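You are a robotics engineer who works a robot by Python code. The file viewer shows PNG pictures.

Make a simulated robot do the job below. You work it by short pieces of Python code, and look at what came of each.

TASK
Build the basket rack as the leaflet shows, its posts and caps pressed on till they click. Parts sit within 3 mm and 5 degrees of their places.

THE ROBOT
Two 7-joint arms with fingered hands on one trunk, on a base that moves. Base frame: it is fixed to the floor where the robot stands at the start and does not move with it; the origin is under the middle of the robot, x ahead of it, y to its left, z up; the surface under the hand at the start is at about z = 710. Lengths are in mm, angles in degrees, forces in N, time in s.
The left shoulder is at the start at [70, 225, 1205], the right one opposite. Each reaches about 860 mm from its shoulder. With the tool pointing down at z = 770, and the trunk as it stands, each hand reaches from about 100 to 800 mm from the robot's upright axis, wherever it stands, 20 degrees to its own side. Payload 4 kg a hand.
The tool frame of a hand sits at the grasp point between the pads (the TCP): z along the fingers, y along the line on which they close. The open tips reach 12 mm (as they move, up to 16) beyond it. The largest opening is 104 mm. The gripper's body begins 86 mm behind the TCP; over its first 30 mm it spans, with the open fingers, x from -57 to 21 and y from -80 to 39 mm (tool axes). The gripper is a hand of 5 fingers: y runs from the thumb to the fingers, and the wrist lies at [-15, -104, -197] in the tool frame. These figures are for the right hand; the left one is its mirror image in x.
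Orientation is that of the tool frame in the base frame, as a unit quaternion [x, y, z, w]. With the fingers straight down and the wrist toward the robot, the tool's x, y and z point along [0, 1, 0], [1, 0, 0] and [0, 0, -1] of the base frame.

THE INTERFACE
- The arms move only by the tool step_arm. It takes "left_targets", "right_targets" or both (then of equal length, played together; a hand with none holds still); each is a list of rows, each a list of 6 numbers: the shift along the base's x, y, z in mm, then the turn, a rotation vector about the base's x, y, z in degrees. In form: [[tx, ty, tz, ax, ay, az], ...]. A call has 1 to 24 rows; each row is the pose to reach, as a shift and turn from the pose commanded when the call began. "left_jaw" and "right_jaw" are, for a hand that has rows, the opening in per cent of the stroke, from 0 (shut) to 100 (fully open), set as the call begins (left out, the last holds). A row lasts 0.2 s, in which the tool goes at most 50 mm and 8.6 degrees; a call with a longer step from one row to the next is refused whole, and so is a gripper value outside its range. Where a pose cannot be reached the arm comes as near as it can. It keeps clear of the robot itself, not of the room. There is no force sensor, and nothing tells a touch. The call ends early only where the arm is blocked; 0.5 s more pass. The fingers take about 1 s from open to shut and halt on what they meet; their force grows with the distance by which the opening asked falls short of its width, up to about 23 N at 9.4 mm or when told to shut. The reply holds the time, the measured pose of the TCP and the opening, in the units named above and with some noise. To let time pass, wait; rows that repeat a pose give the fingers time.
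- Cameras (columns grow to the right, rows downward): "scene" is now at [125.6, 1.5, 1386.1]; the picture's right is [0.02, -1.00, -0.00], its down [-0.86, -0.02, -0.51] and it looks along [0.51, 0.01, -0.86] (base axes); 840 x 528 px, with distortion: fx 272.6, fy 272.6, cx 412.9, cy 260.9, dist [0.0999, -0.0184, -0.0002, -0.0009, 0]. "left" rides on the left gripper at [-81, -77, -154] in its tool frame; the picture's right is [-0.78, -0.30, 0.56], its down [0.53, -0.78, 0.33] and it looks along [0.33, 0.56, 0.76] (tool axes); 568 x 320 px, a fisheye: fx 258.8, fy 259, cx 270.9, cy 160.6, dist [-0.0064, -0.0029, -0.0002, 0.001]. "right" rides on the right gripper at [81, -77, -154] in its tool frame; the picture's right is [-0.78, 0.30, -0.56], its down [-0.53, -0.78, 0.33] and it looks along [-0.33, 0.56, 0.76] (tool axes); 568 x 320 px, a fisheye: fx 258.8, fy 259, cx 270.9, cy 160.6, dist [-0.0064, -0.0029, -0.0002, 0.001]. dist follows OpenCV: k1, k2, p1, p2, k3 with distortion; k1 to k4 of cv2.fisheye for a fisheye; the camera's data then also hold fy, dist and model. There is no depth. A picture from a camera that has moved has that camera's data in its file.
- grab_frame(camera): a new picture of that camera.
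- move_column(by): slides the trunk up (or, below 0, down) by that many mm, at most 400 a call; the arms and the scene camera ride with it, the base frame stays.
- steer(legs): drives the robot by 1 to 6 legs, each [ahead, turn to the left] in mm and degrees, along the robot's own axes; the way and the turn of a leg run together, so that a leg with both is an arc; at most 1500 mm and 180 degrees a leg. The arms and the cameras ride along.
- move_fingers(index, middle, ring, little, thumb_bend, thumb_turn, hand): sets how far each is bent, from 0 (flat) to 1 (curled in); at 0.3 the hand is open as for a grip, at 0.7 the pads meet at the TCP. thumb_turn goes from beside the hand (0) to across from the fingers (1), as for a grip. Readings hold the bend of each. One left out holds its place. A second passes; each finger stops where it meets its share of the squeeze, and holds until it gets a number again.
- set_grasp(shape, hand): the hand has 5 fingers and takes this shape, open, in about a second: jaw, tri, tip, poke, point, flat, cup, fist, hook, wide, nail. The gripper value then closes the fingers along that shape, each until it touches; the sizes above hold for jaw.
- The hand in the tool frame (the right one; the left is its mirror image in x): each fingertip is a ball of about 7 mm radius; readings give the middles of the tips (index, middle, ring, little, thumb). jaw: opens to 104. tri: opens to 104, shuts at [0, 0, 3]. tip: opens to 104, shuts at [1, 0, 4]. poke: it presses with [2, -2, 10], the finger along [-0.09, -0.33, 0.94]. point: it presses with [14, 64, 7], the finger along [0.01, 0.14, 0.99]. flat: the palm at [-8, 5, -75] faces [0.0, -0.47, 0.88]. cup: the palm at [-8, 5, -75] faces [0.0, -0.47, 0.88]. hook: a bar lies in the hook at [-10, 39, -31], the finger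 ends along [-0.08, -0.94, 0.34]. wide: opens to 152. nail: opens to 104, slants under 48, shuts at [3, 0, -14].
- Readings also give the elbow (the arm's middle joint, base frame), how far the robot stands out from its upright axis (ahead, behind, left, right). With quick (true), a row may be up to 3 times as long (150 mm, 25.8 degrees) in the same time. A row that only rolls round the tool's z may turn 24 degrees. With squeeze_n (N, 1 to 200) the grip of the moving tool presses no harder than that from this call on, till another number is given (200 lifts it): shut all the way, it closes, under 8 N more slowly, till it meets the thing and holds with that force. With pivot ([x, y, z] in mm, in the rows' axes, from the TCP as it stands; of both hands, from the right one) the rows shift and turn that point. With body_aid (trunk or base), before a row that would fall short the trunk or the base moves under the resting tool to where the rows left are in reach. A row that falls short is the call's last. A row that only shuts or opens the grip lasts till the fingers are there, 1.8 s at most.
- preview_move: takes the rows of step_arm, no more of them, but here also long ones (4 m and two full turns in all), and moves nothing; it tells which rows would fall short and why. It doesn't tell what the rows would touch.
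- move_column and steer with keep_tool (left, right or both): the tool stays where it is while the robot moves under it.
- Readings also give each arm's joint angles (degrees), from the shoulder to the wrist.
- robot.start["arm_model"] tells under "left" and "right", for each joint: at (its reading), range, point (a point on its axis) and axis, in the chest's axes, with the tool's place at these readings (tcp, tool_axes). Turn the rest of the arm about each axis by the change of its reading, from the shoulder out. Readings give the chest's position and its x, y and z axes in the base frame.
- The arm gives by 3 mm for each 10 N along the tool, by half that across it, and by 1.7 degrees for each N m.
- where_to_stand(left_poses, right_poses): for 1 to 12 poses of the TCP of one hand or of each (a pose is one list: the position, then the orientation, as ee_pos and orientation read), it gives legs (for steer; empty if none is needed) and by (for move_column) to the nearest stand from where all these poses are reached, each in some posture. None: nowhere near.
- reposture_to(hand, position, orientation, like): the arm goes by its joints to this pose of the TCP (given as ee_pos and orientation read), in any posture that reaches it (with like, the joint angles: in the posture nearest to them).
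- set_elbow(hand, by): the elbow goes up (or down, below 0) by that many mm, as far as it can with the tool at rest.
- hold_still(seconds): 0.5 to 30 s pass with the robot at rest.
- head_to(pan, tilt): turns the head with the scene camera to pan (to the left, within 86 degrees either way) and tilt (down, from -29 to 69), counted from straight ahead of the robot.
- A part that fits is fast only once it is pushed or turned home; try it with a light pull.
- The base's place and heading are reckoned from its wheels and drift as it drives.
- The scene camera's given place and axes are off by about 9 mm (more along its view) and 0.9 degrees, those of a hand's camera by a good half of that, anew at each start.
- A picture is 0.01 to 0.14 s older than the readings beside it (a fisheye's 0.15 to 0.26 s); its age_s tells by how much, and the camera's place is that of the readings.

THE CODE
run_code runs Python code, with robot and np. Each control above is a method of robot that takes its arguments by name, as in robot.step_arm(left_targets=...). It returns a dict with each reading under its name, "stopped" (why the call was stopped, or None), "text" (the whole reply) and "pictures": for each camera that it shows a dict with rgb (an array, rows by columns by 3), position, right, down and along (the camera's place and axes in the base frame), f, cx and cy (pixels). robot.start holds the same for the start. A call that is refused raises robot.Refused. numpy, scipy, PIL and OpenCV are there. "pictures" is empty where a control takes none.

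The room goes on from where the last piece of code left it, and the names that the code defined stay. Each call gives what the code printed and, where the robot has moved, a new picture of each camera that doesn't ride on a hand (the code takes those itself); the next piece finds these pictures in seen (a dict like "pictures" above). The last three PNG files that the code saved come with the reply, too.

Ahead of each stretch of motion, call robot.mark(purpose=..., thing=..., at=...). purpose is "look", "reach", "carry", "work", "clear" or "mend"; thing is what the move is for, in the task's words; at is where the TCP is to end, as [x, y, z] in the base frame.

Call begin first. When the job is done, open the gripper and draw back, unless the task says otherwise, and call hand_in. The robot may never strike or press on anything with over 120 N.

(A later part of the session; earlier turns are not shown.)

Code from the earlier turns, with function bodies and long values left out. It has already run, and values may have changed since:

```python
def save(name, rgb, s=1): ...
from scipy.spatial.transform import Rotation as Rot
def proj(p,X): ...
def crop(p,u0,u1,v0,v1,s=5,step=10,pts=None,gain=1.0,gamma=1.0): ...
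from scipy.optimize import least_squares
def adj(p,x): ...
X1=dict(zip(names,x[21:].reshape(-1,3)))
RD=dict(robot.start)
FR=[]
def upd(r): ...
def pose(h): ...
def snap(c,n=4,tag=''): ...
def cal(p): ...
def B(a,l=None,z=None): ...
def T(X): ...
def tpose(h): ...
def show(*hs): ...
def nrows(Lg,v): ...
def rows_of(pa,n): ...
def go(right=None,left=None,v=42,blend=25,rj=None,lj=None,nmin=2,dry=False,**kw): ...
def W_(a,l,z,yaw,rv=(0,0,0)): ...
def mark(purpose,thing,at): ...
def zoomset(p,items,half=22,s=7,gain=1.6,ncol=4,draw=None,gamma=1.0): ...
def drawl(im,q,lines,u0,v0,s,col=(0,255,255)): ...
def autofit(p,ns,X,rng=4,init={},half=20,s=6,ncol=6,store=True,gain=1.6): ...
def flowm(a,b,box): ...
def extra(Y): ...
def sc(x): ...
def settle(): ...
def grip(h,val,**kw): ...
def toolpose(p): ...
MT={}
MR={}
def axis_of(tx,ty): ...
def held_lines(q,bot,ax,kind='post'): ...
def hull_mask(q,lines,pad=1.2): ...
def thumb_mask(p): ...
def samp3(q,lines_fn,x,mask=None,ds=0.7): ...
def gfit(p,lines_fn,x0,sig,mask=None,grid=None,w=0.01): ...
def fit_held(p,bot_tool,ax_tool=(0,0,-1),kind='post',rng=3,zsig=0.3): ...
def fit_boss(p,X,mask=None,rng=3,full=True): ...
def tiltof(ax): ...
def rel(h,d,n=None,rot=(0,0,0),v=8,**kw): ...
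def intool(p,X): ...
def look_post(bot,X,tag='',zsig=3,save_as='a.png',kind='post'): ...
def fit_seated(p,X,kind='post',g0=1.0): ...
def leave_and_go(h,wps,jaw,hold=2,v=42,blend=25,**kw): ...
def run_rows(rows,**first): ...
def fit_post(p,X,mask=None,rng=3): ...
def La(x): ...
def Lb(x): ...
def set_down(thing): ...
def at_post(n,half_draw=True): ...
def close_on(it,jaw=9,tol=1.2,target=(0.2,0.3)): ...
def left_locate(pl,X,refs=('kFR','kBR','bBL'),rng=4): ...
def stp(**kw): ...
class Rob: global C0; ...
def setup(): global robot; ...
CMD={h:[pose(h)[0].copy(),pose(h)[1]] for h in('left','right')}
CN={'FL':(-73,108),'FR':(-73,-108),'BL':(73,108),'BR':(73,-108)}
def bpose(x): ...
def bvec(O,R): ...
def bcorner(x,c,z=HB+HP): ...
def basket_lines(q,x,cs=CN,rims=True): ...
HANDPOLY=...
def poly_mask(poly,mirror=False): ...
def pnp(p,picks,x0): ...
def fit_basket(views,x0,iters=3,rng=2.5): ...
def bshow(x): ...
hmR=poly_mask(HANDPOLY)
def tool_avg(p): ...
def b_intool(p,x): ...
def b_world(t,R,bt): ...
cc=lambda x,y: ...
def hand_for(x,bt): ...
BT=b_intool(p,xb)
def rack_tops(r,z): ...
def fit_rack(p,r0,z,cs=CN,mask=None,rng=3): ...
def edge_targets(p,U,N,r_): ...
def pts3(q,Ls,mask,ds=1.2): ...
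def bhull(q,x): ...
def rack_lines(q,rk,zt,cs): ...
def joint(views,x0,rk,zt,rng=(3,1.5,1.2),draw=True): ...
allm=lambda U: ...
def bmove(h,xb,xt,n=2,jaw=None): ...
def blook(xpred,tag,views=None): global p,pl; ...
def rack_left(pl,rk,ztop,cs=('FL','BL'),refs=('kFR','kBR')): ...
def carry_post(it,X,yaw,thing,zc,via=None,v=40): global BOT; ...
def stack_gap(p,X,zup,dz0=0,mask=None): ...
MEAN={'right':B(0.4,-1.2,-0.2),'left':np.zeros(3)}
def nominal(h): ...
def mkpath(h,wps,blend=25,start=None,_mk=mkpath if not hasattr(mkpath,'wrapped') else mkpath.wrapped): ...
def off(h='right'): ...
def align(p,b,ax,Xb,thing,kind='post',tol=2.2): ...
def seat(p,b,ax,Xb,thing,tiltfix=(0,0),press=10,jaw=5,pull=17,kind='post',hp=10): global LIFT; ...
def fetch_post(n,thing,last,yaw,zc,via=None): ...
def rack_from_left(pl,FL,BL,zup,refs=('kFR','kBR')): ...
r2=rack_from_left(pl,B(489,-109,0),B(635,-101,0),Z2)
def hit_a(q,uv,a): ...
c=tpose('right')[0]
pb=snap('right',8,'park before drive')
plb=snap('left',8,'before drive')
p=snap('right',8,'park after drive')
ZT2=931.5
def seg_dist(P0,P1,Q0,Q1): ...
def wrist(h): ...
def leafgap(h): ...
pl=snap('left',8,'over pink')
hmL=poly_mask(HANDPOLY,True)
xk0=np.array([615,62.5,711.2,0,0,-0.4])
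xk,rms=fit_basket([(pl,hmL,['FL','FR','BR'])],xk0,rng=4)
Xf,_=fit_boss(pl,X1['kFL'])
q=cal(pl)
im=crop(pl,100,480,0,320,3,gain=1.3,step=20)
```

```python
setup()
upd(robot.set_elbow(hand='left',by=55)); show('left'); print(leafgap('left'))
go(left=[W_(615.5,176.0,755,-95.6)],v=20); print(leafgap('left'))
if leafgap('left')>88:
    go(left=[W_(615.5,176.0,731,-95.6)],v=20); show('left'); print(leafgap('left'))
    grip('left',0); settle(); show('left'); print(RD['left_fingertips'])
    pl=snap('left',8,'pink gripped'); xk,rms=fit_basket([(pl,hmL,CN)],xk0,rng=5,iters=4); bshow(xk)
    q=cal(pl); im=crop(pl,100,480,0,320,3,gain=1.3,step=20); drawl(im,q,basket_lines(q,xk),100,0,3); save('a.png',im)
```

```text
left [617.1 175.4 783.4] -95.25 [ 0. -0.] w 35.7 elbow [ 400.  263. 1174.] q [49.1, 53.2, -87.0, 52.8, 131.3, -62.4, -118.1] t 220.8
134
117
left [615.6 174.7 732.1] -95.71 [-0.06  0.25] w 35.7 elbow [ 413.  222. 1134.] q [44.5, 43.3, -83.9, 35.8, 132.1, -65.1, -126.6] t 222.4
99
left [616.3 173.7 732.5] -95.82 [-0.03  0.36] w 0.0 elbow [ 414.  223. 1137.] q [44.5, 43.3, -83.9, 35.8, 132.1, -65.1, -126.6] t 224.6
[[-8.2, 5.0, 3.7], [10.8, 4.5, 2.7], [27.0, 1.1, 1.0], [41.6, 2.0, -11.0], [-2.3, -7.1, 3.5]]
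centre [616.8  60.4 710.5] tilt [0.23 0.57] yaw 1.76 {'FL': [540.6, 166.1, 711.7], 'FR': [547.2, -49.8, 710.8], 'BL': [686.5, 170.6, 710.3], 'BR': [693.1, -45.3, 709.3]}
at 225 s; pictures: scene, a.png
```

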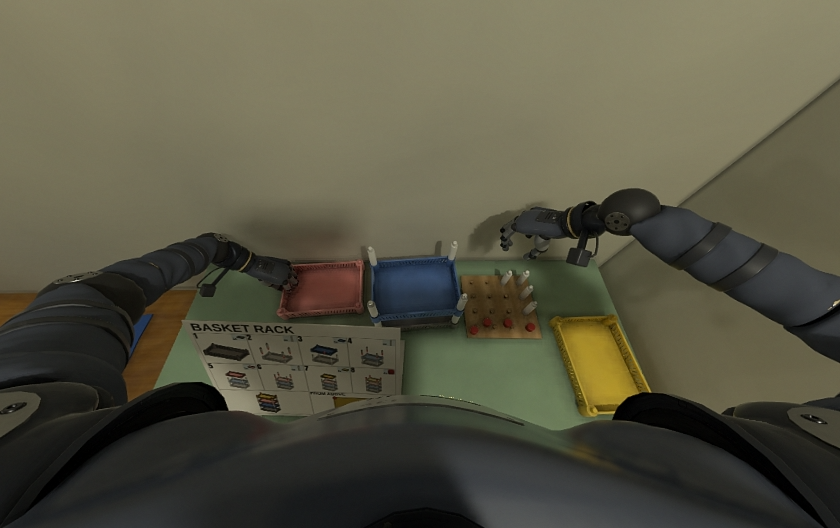

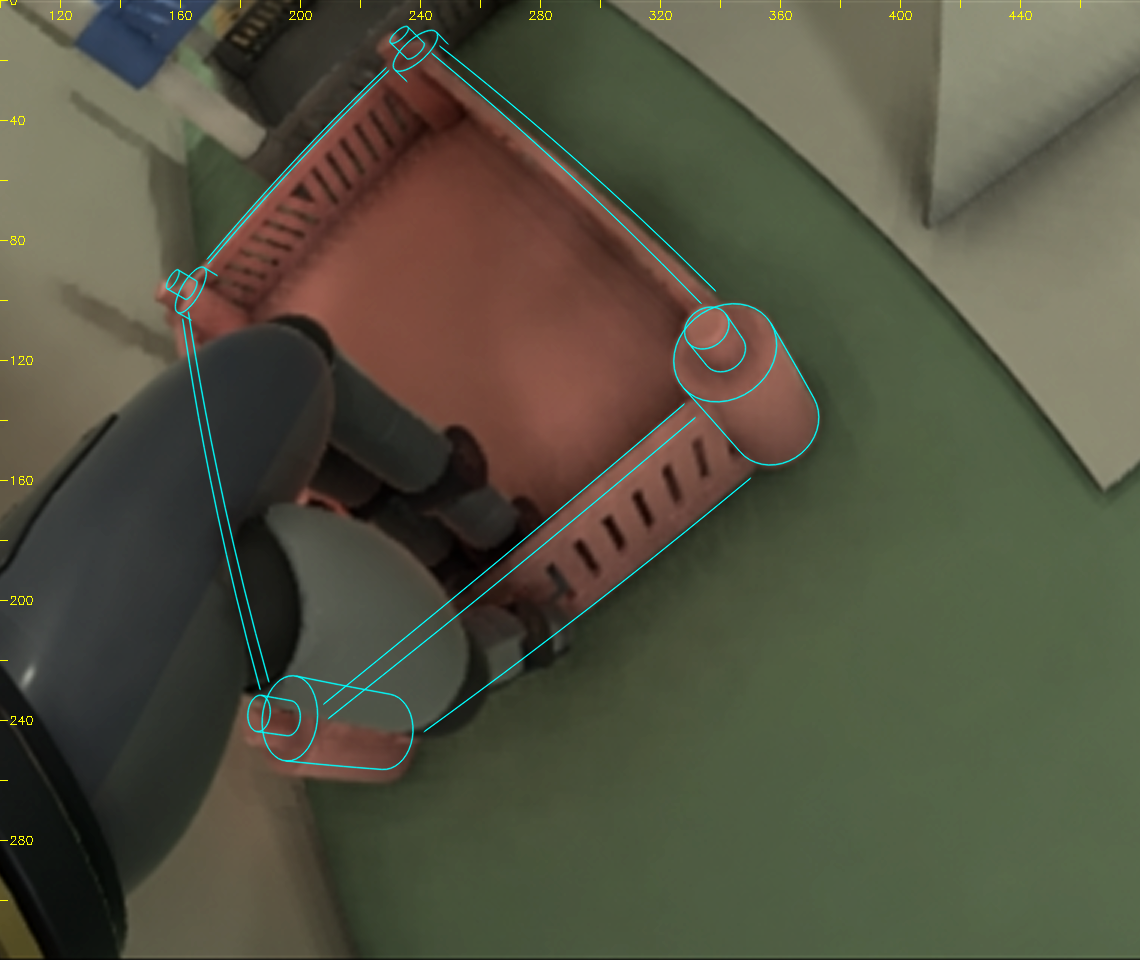

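```python
setup()
cc=lambda x,y:(100+x/3,y/3)
x0=pnp(pl,dict(FL=cc(706,330),FR=cc(390,44),BR=cc(164,293),BL=cc(252,727)),xk); xk,rms=fit_basket([(pl,hmL,CN)],x0); bshow(xk)
Mx=np.diag([-1,1,1.]); My=np.diag([1,-1,1.])
BTL=(Mx@BT[0],Rot.from_matrix(Mx@BT[1].as_matrix()@My))
w2=hand_for(np.array([586,60,850,0,0,-2.]),BTL); print(T(w2[0]))
wps=[W_(592,172,785,-103,(-4,0,0)),w2]
mark('carry','pink basket',T(w2[0]))
go(left=wps,v=18,blend=25); settle(); show('left'); print(leafgap('left'),RD['left_fingertips'])
pl=snap('left',8,'pink lifted'); x0=b_world(*toolpose(pl),BTL); bshow(x0)
q=cal(pl); im=crop(pl,100,480,0,320,3,gain=1.3,step=20); drawl(im,q,basket_lines(q,x0),100,0,3); save('a.png',im)
```

```text
centre [620.6  63.  711.8] tilt [ 0.41 -0.17] yaw 3.46 {'FL': [541.2, 166.4, 712.3], 'FR': [554.3, -49.2, 710.8], 'BL': [687.0, 175.2, 712.8], 'BR': [700.0, -40.4, 711.3]}
[591.03732929 172.65692052 871.24387786]
left [590.3 170.4 871.3] -102.08 [ -2.53 -16.2 ] w 0.0 elbow [ 375.  288. 1201.] q [50.0, 60.3, -82.0, 56.5, 141.1, -80.7, -125.9] t 227.7
170 [[-5.3, 7.3, 5.4], [10.8, 4.5, 2.7], [27.0, 1.1, 1.0], [42.7, 0.8, -12.1], [-0.6, -7.1, 3.5]]
centre [585.4  59.  849.2] tilt [-0.19  0.  ] yaw -1.91 {'FL': [516.1, 169.4, 848.9], 'FR': [508.9, -46.5, 849.6], 'BL': [662.0, 164.5, 848.9], 'BR': [654.8, -51.4, 849.6]}
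at 228 s; pictures: scene, a.png
```

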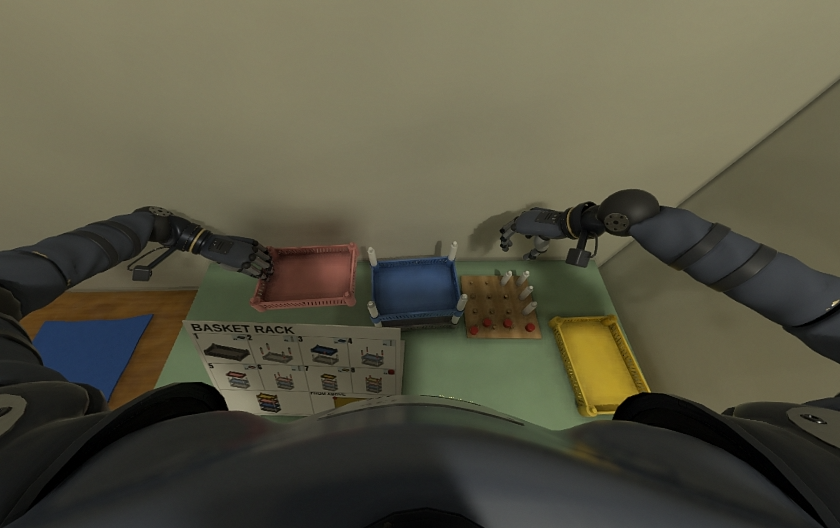

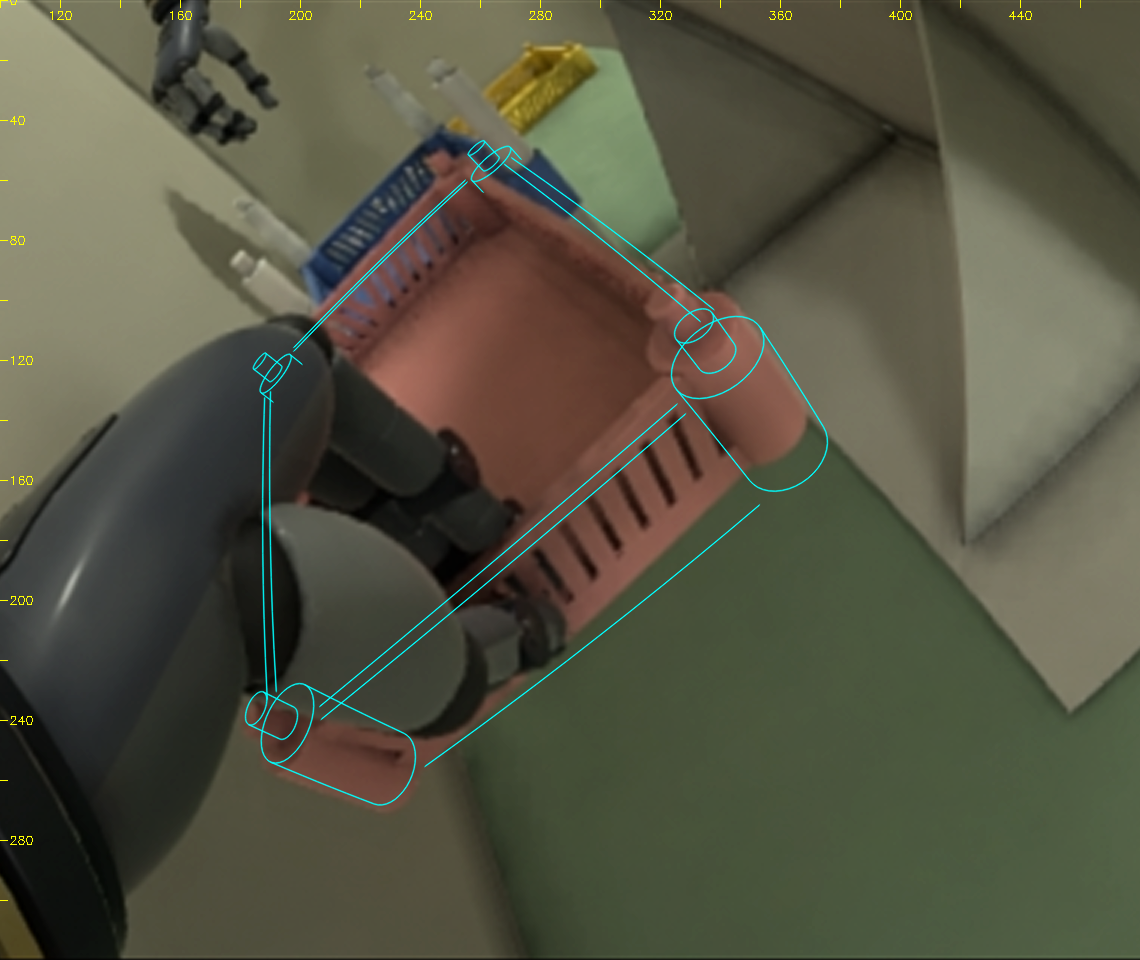

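```python
setup()
x0=pnp(pl,dict(FL=cc(664,298),FR=cc(436,160),BL=cc(255,716)),x0); bshow(x0)
xk,rms=fit_basket([(pl,hmL,['FL','FR','BL'])],x0,rng=4,iters=4); bshow(xk); print(rms)
q=cal(pl); im=crop(pl,160,390,30,280,4,gain=1.3,step=20); drawl(im,q,basket_lines(q,xk),160,30,4); save('a.png',im)
BTL=b_intool(pl,xk)
rk=np.array([571.2,-215.8,3.75]); ZT=ZT2
wps=[hand_for(np.array([575,55,952,0,0,rk[2]]),BTL),hand_for(np.array([rk[0],rk[1]+8,952,0,0,rk[2]]),BTL),hand_for(np.array([rk[0],rk[1],ZT+11,0,0,rk[2]]),BTL)]
print([T(w[0]).round(0) for w in wps]); go(left=wps,v=28,blend=[25,8],dry=True);
```

```text
centre [592.5  55.9 852.7] tilt [-0.73  1.77] yaw 2.54 {'FL': [514.8, 160.6, 853.8], 'FR': [524.4, -55.2, 856.2], 'BL': [660.6, 167.0, 849.2], 'BR': [670.2, -48.7, 851.6]}
centre [593.5  56.4 853.9] tilt [-1.31  1.28] yaw 2.78 {'FL': [515.3, 160.7, 853.3], 'FR': [525.8, -55.0, 858.0], 'BL': [661.1, 167.8, 849.9], 'BR': [671.6, -47.9, 854.6]}
0.5454697957957454
[array([569., 170., 971.]), array([566., -93., 971.]), array([ 566., -101.,  961.])]
16 rows: every row is in reach
left fingertips at the last pose, as now bent (base frame): [[557.0, 113.0, 958.0], [572.0, 120.0, 960.0], [587.0, 127.0, 962.0], [601.0, 133.0, 974.0], [559.0, 128.0, 956.0]]
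at 228 s; pictures: scene, a.png
```

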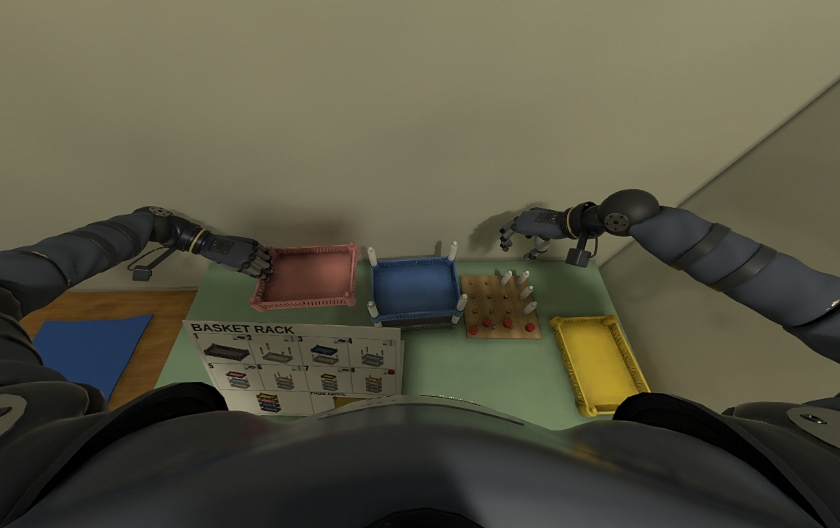

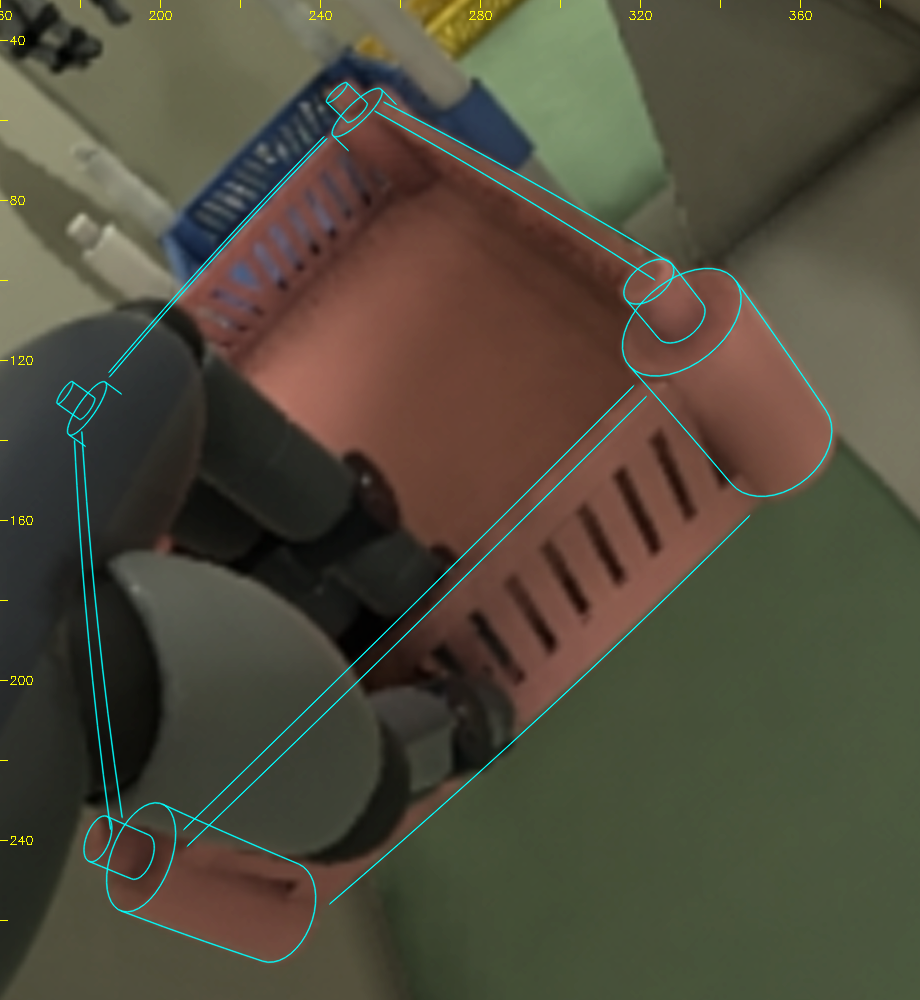

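```python
setup()
mark('carry','pink basket',T(wps[-1][0]))
go(left=wps,v=28,blend=[22,8]); settle(); show('left'); print(leafgap('left'),'off',off('left').round(1))
pl=snap('left',8,'pink hover'); p=snap('right',8); x0=b_world(*toolpose(pl),BTL); bshow(x0)
VP=lambda:[(pl,hmL,['FL','BL','FR'],['FL','BL']),(p,hmR,['FR','BR'],['FR','BR'])]
xk,dc,E=joint(VP(),x0,rk,ZT,rng=(5,3,1.5,1.2))
save('b.png',np.hstack([crop(pl,150,450,0,320,2.5,gain=1.3,step=20),crop(p,60,360,0,320,2.5,gain=1.3,step=20)]))
```

```text
left [ 566.8 -101.2  958.8] -101.17 [ -1.12 -15.19] w 0.0 elbow [ 416.  274. 1220.] q [61.8, 56.0, -88.2, 104.7, 121.6, -45.3, -77.2] t 231.8
206 off [ 1.1 -0.3 -2.4]
centre [ 571.2 -215.5  940. ] tilt [-0.12  0.37] yaw 3.99 {'FL': [490.9, -112.8, 940.3], 'FR': [505.9, -328.3, 940.7], 'BL': [636.5, -102.7, 939.3], 'BR': [651.5, -318.2, 939.7]}
cam corr [[0.54, 3.46, 1.23, 0.16, -0.24, -0.05], [0.07, 3.57, 0.77, 0.64, 0.09, 0.32]]
basket [ 570.86 -215.68  936.56   -0.05    0.41    2.29]
socket - peg top {'FL': [2.3, 2.1, 5.5], 'FR': [-3.2, 1.8, 5.6], 'BL': [2.5, -1.6, 4.5], 'BR': [-3.0, -1.9, 4.6]}
at 232 s; pictures: scene, a.png, b.png
```

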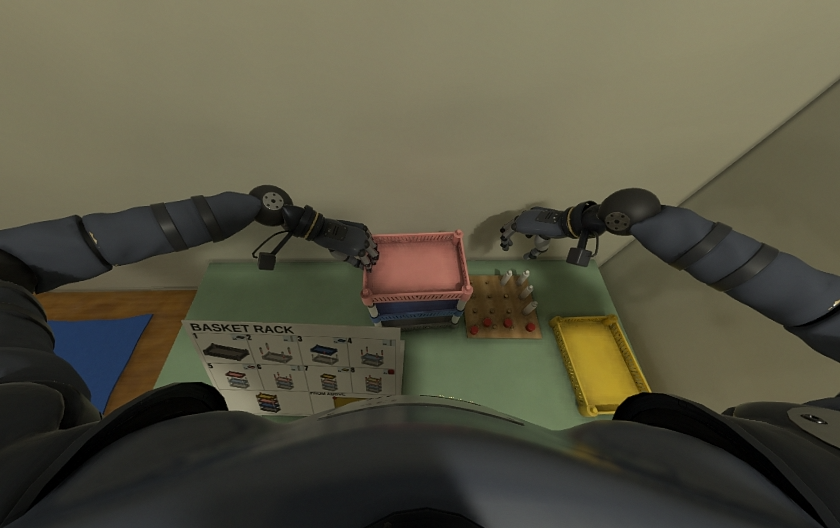

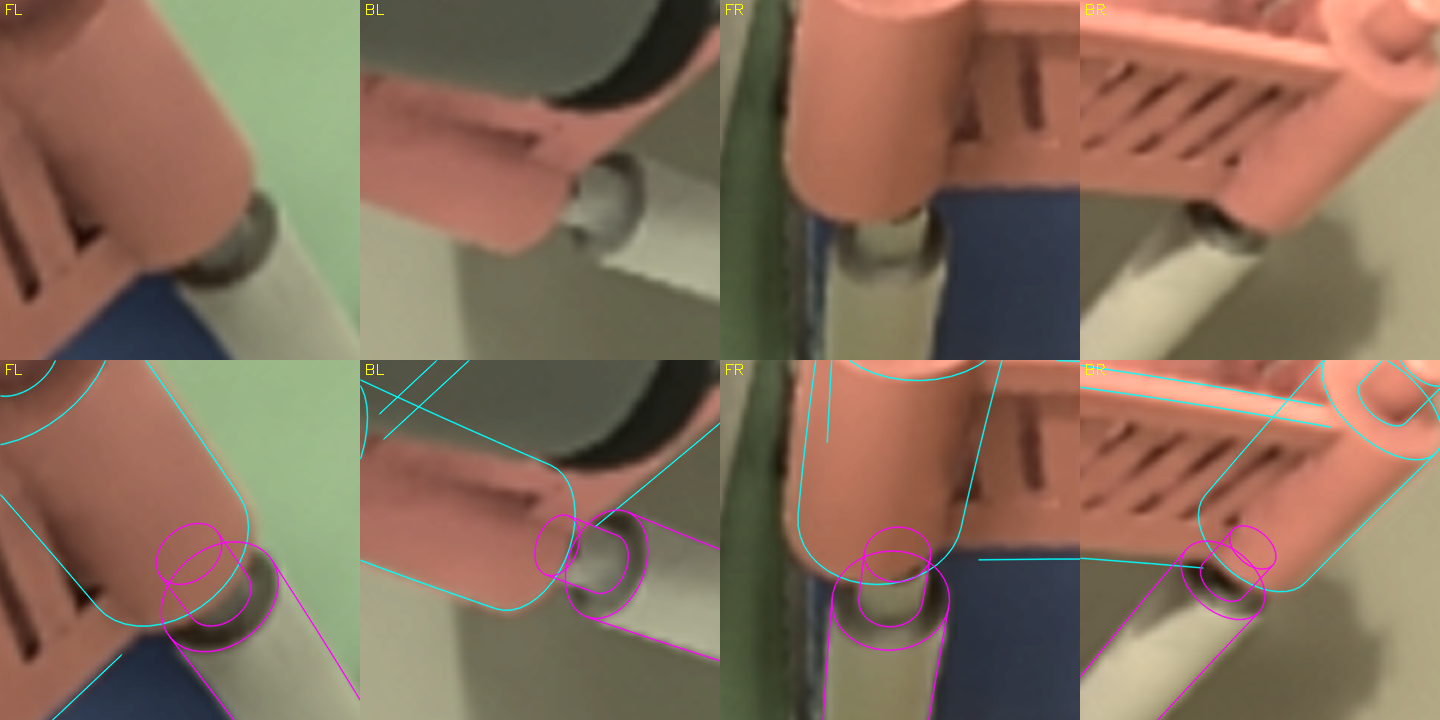

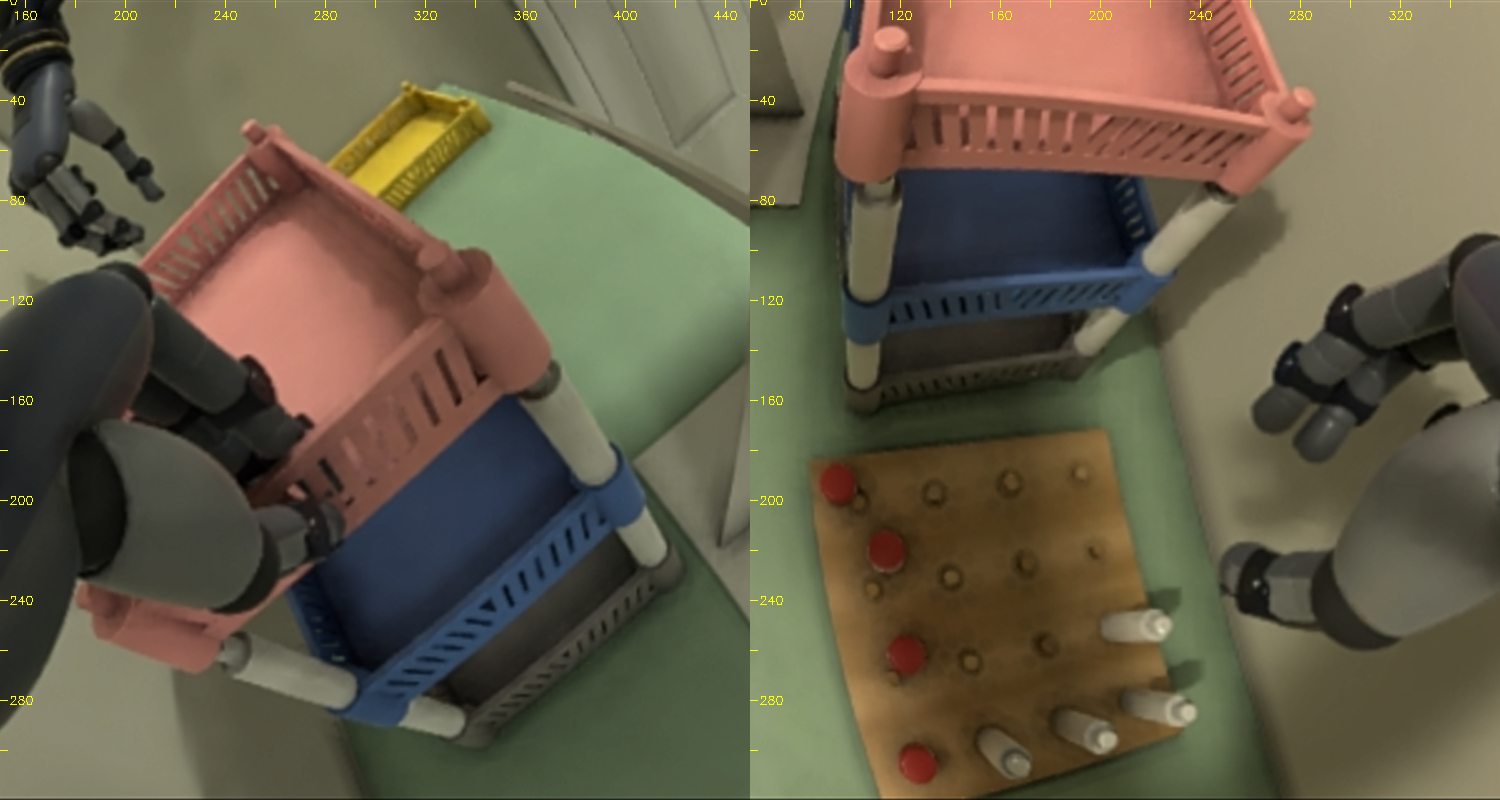

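```python
setup()
def joint(views,x0,rk,zt,rng=(3,1.5,1.2),draw=True,dc0=None):
    x=np.array(x0,float); dc=np.zeros((len(views),6)) if dc0 is None else dc0.copy()
    for r_ in rng:
        D=[]; O0_,R0_=bpose(x)
        for k,(p,m,cb,cr) in enumerate(views):
            q=adj(cal(p),dc[k]); Xb_,U,N=pts3(q,basket_lines(q,x,cb),m); Ut,w=edge_targets(p,U,N,r_); D.append((k,R0_.inv().apply(Xb_-O0_),Ut,N,w,True))
            if cr:
                bh=bhull(q,x); Xr,U,N=pts3(q,rack_lines(q,rk,zt,cr),lambda U:m(U)&bh(U)); Ut,w=edge_targets(p,U,N,r_); D.append((k,Xr,Ut,N,w,False))
        def f(y):
            O,R=bpose(y[:6]); qs=[adj(cal(v[0]),y[6+6*k:12+6*k]) for k,v in enumerate(views)]
            r=[((proj(qs[k],O+R.apply(X) if mv else X)-Ut)*N).sum(1)*w for k,X,Ut,N,w,mv in D]
            return np.concatenate(r+[(y[6:].reshape(-1,6)/[1.5,1.5,1.5,.25,.25,.25]).ravel()*0.35]*6)
        s_=least_squares(f,np.r_[x,dc.ravel()],loss='cauchy',f_scale=max(0.5,r_/3),max_nfev=25); x=s_.x[:6]; dc=s_.x[6:].reshape(-1,6)
    tops=rack_tops(rk,zt); print('cam corr',dc.round(2).tolist(),'rms %.2f'%np.sqrt(np.mean(s_.fun**2))); print('basket',x.round(2))
    E={c:T(bcorner(x,c,0)-tops[c]) for c in CN}; print('socket - peg top',{c:v.round(1).tolist() for c,v in E.items()})
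    if draw:
        ims=[]
        for k,(p,m,cb,cr) in enumerate(views):
            q=adj(cal(p),dc[k]); it={c:proj(q,tops[c]+[0,0,3]) for c in cr}
            def dr(im,n,u0,v0,s): drawl(im,q,basket_lines(q,x,cb),u0,v0,s); drawl(im,q,rack_lines(q,rk,zt,cr),u0,v0,s,(255,0,255))
            if cr: ims.append(np.vstack([zoomset(p,it,30,6,ncol=len(cr),gain=1.3)[0],zoomset(p,it,30,6,ncol=len(cr),draw=dr,gain=1.3)[0]]))
        save('a.png',np.hstack(ims))
    return x,dc,E
xk,dc,E=joint(VP(),xk,rk,ZT,rng=(5,4,3,3,2,1.5,1.2))
```

```text
cam corr [[-0.48, 3.8, 0.95, 0.3, 0.01, 0.14], [-0.7, 1.47, 1.59, 0.26, 0.13, 0.26]] rms 0.37
basket [ 570.1  -215.66  936.73    0.03    0.5     1.82]
socket - peg top {'FL': [2.4, 2.8, 6.0], 'FR': [-4.9, 2.4, 5.8], 'BL': [2.7, -2.1, 4.7], 'BR': [-4.6, -2.5, 4.5]}
at 232 s; pictures: a.png
```

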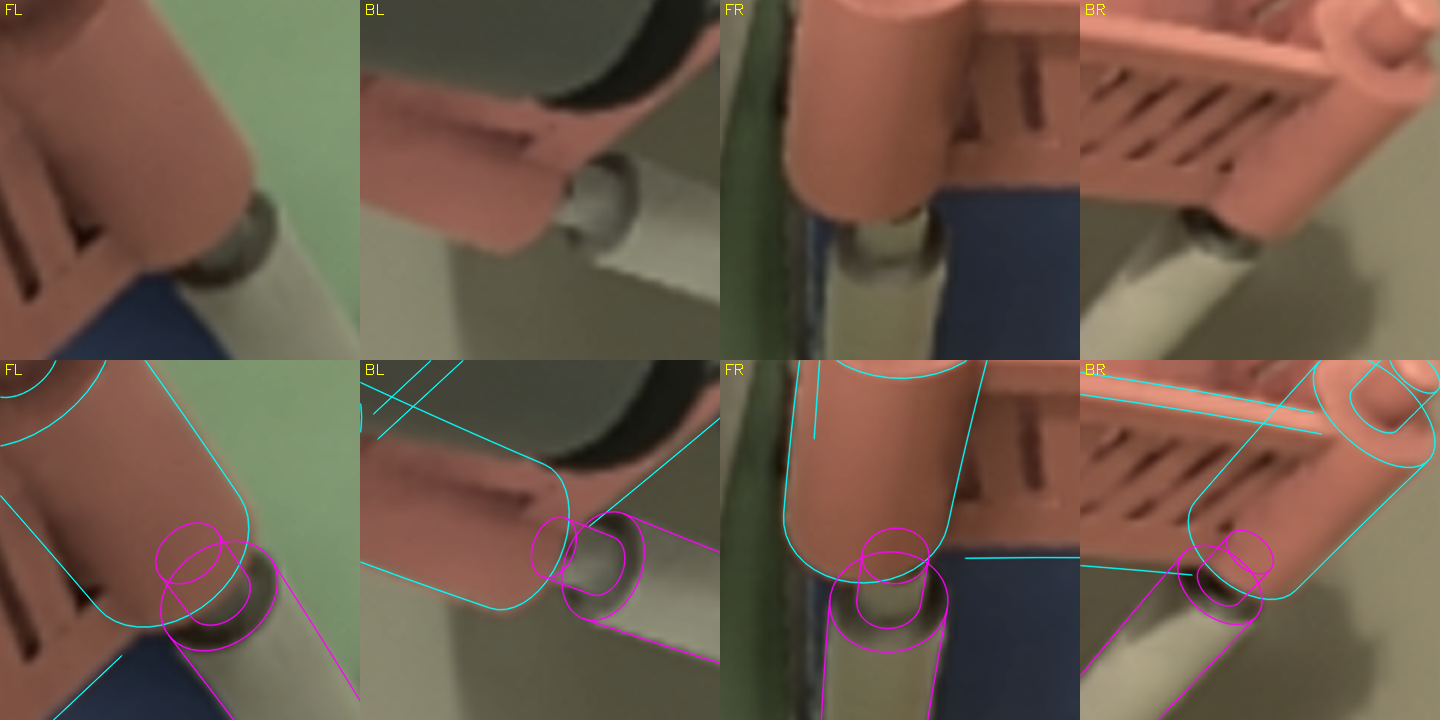

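```python
setup()
xt=np.array([rk[0],rk[1],ZT+3.5,0,0,rk[2]]); o=off('left'); xt2=xt.copy(); xt2[:2]+=0.4*o[:2]
bmove('left',xk,xt2); settle(); pl=snap('left',8,'pink near'); p=snap('right',8); print('off',off('left').round(1))
xk,dc,E=joint(VP(),xt,rk,ZT,rng=(4,3,3,2,1.5,1.2),dc0=dc)
```

```text
off [ 0.8 -0.4 -1. ]
cam corr [[1.74, 3.25, 1.69, 0.28, -0.01, 0.14], [-0.75, 1.51, 1.75, 0.26, 0.11, 0.26]] rms 0.37
basket [ 571.79 -215.76  935.91    0.15   -0.06    3.62]
socket - peg top {'FL': [0.8, 0.2, 4.6], 'FR': [0.3, 0.2, 4.0], 'BL': [0.8, -0.1, 4.8], 'BR': [0.4, -0.1, 4.2]}
at 233 s; pictures: scene, a.png
```

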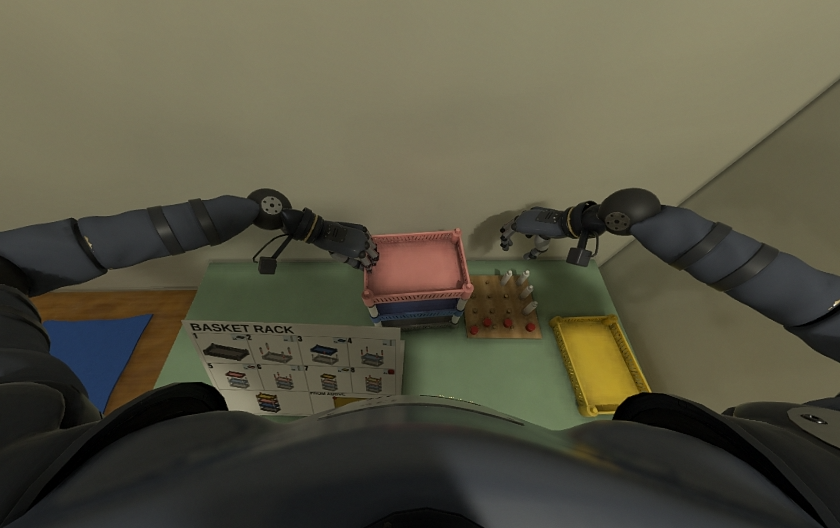

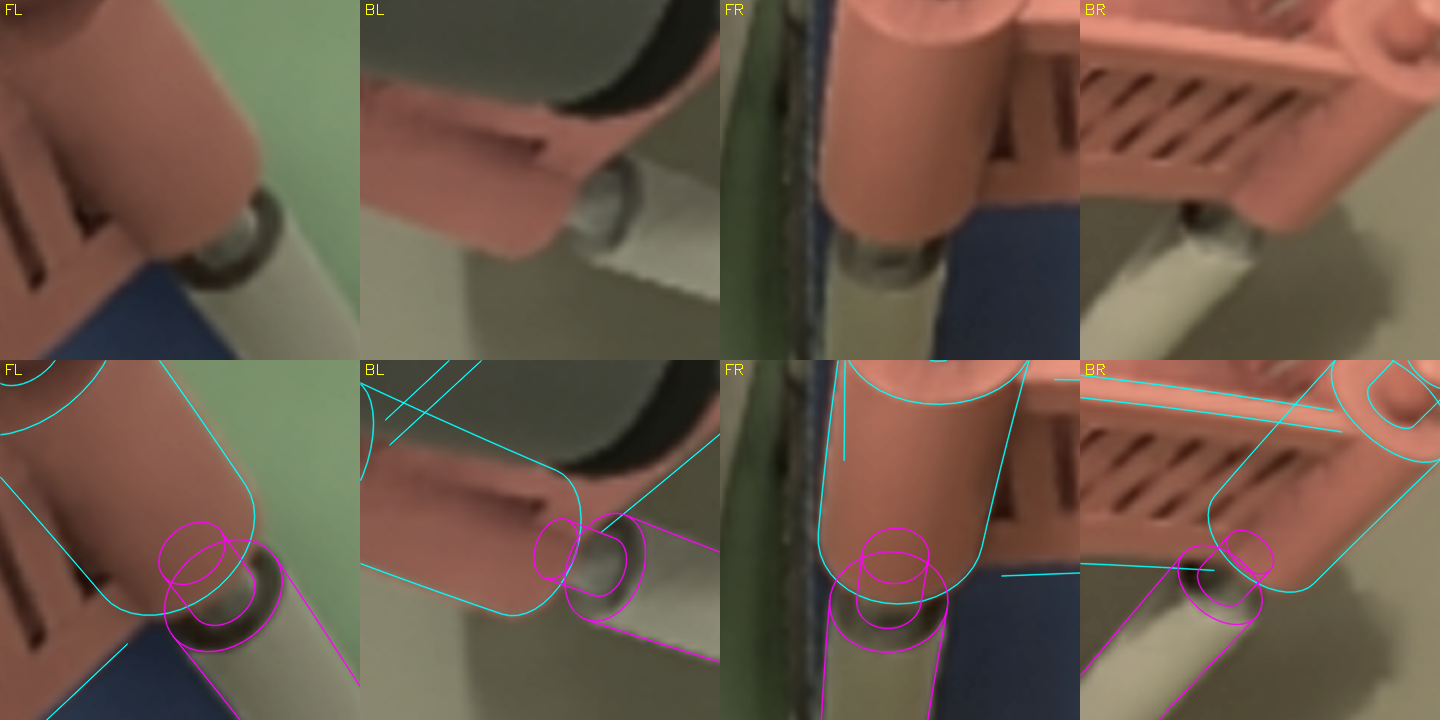

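```python
setup()
robot.step_arm(left_targets=[list(np.r_[B(-0.3,0,z),0,0,0].round(3)) for z in(-3,-7,-11,-15.5)])
settle(); pl=snap('left',8,'pink down'); p=snap('right',8); print('off',off('left').round(1))
xt=np.array([rk[0],rk[1],ZT-9.5,0,0,rk[2]])
xk,dc,E=joint(VP(),xt,rk,ZT,rng=(5,4,3,2,1.5,1.2),dc0=dc)
```

```text
off [ 1.1  0.1 -0.4]
cam corr [[0.26, 3.86, -0.23, 0.28, -0.04, 0.16], [0.39, 0.68, 0.61, 0.14, 0.04, 0.19]] rms 0.38
basket [ 571.27 -216.55  922.3    -0.38   -0.03    3.83]
socket - peg top {'FL': [-0.1, -0.9, -9.9], 'FR': [0.2, -0.8, -8.5], 'BL': [-0.1, -0.7, -9.9], 'BR': [0.2, -0.6, -8.5]}
at 235 s; pictures: scene, a.png
```

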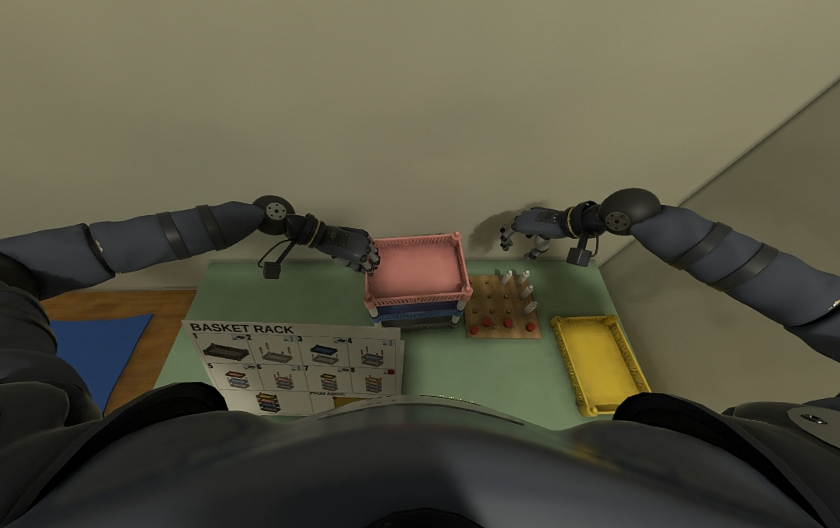

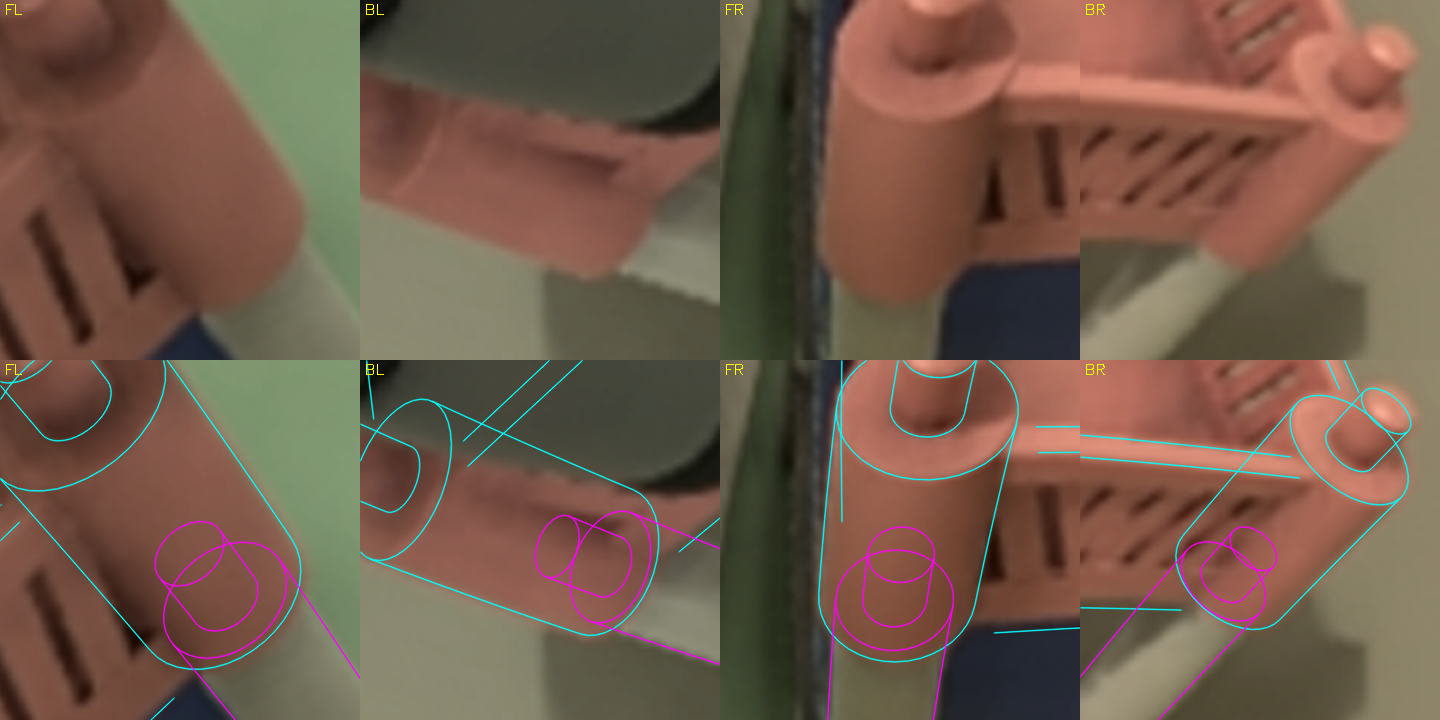

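```python
setup()
def fakecam(h,t,R):
    f=dict([x for x in FR if x['cam']==h][-1]); M=R.as_matrix()@MR[h]; f['position']=t+R.apply(MT[h]); f['right'],f['down'],f['along']=M.T; return cal(f)
for wp in(W_(590,70,1095,-55),W_(590,70,1095,-45),W_(590,80,1110,-50)):
    q=fakecam('left',*wp); print([[proj(q,rack_tops(rk,z)[c]).round(0).tolist() for z in(715,970,1080)] for c in('FL','BL')])
c=tpose('left')[0]; RL=pose('left')[1]; g=T(X1['p22'])
pa=mkpath('left',[(B(c[0],c[1]+3,1008),RL),W_(590,80,1110,-50)],14); pr=mkpath('right',[W_(g[0]-.3,g[1]-.3,860,45),W_(g[0]-.3,g[1]-.3,768,45)],40)
n=nrows(pa[1][-1],36); 
mark('reach','post 9',[g[0],g[1],768])
run_rows({'left':np.vstack([np.zeros((3,6)),rows_of(pa,n)]),'right':rows_of(pr,n+3)},left_jaw=45); show('left')
p,it=at_post('p22'); pl=snap('left',8,'park3')
save('a.png',crop(pl,220,520,0,320,3,gain=1.3,step=20))
```

```text
[[[428.0, 154.0], [422.0, 82.0], [408.0, 16.0]], [[364.0, 157.0], [319.0, 97.0], [279.0, 48.0]]]
[[[442.0, 163.0], [446.0, 94.0], [442.0, 28.0]], [[378.0, 155.0], [340.0, 91.0], [303.0, 38.0]]]
[[[436.0, 156.0], [434.0, 88.0], [426.0, 26.0]], [[373.0, 154.0], [334.0, 93.0], [299.0, 45.0]]]
left [ 589.7   81.  1107.8] -50.08 [0.1  0.13] w 45.1 elbow [ 275.  346. 1313.] q [78.8, 87.1, -80.5, 122.9, 97.7, -52.8, -15.6] t 238.1
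right [ 634.4 -498.8  768.7] 45.24 [-0.16 -0.03] w 31.5 elbow [ 310. -672. 1112.] q [25.3, 48.3, -55.5, 77.1, 81.2, -32.0, -41.5] t 238.6
p22 [ 634.3 -498.5  795.7] pred [ 634.5 -498.1  795.7] in tool [  1.23  -0.51 -27.76] score 1.10
at 239 s; pictures: scene, b.png, a.png
```

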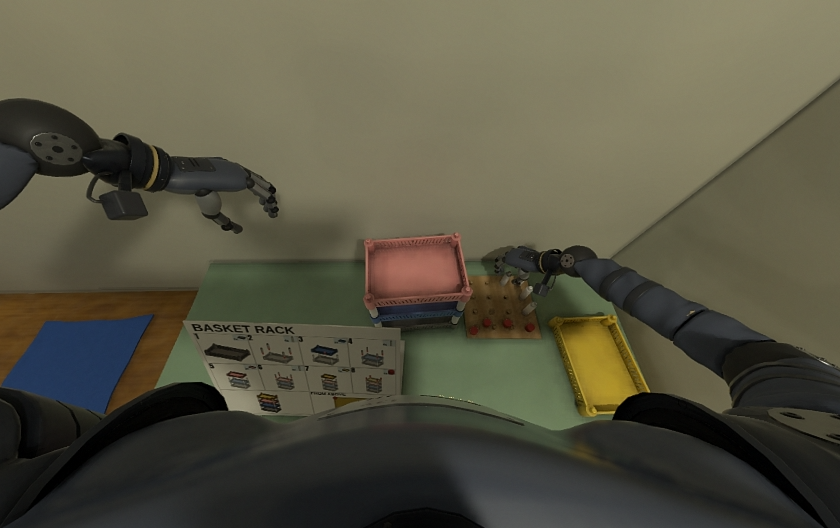

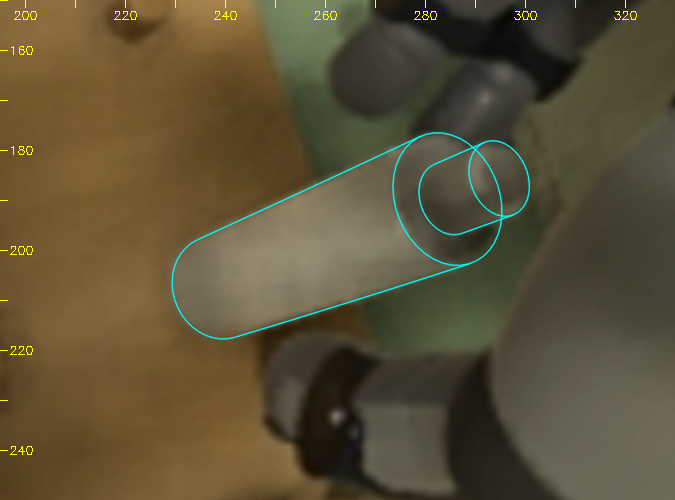

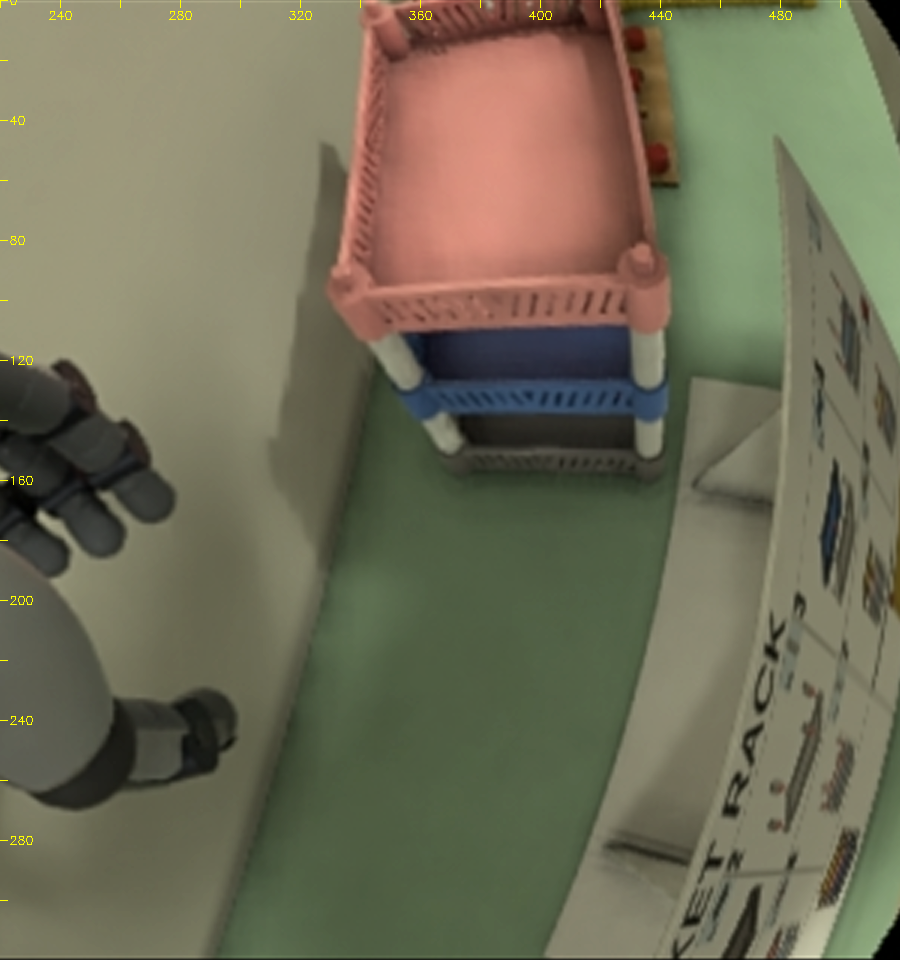

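```python
setup()
Z3=971.0
r3=rack_left(pl,rk,Z3,refs=()); LB3=r3-rk; print('left cam offset in this pose',LB3.round(2))
p,b,ax,Xb=carry_post(it,rack_tops(rk,Z3)['FL'],70,'post 9',1042,via=(570,-290,1042,60)); print(off().round(1))
```

```text
rack by left cam [ 570.81 -216.46    3.87] 0.87
left cam offset in this pose [-0.39 -0.66  0.12]
centring by [-1.3  0.2  0. ]
right [ 634.5 -498.6  768.3] 45.24 [-0.16 -0.03] w 12.9 elbow [ 311. -670. 1112.] q [25.2, 48.4, -55.5, 77.3, 81.2, -32.0, -41.4] t 240.8
right [ 491.6 -114.1 1025.7] 69.91 [0.02 0.36] w 11.2 elbow [ 462. -505. 1106.] q [49.6, 15.0, -71.7, 121.9, 44.5, -78.4, 20.3] t 245.8
hover post 9 foot [ 491.55 -113.19  978.79] in tool [-0.03 -0.07 47.76] tilt [0.1 0.2] boss [ 489.89 -111.82  971.  ] foot-seat [ 1.66 -1.37 17.79] scores 1.30 0.81
[ 0.3 -1.3 -0. ]
at 246 s; pictures: scene, a.png
```

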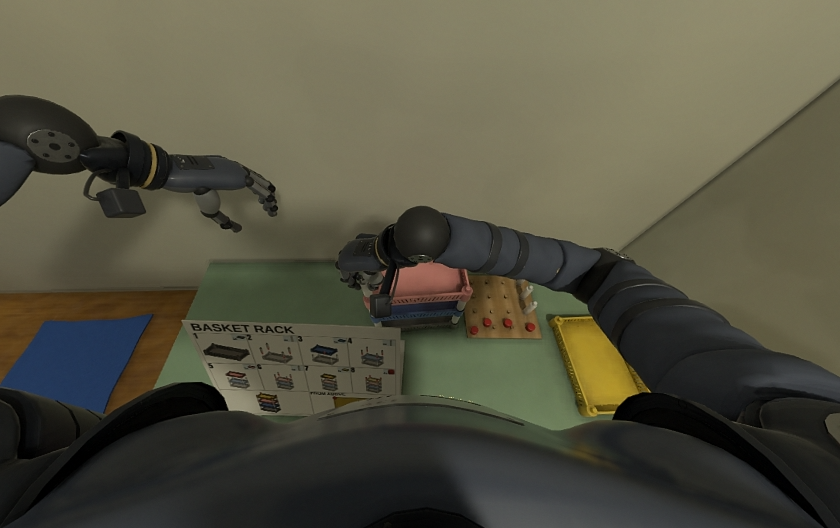

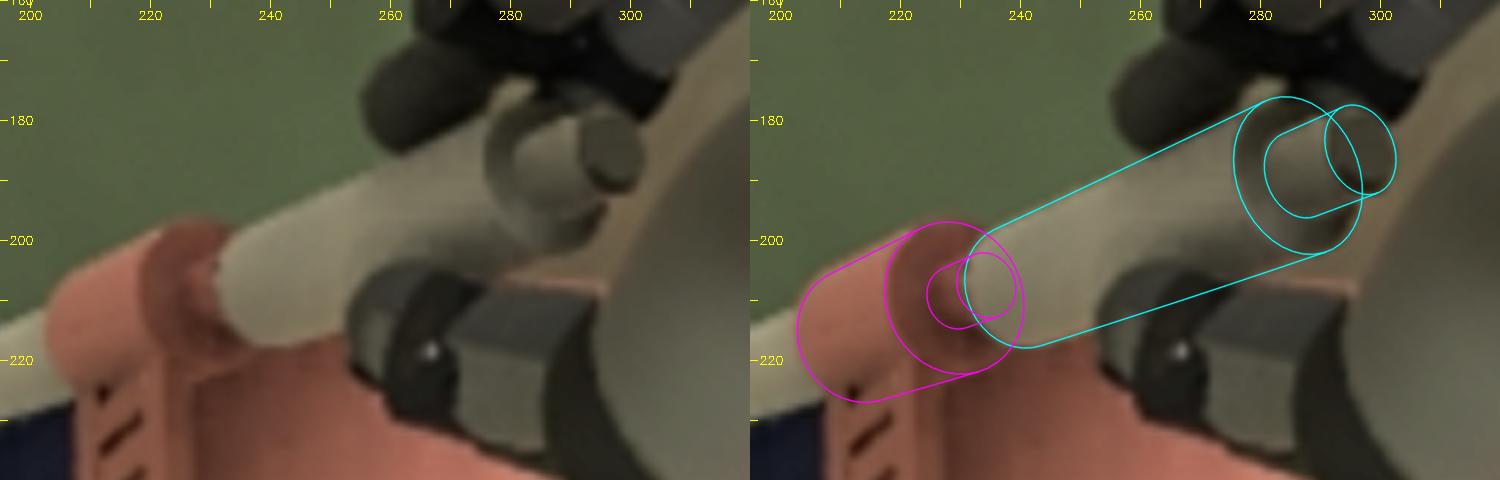

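```python
setup()
ok=seat(p,b,ax,Xb,'post 9'); show('right')
```

```text
lowered: above seat by 3.2 off [-1.   0.2  3.1]
pressed: above seat by 1.1 w 13.6 off [-1.9  1.6 11. ]
lift 6.9 gap 0.62 score 2.93 [ 489.5 -111.6    0. ] off [0.1 0.3 0.9]
right [ 489.9 -111.9 1015.9] 69.79 [ 0.06 -0.15] w 10.1 elbow [ 457. -508. 1104.] q [48.7, 14.8, -72.8, 121.0, 43.1, -77.8, 20.0] t 250.2
at 250 s; pictures: scene, a.png
```

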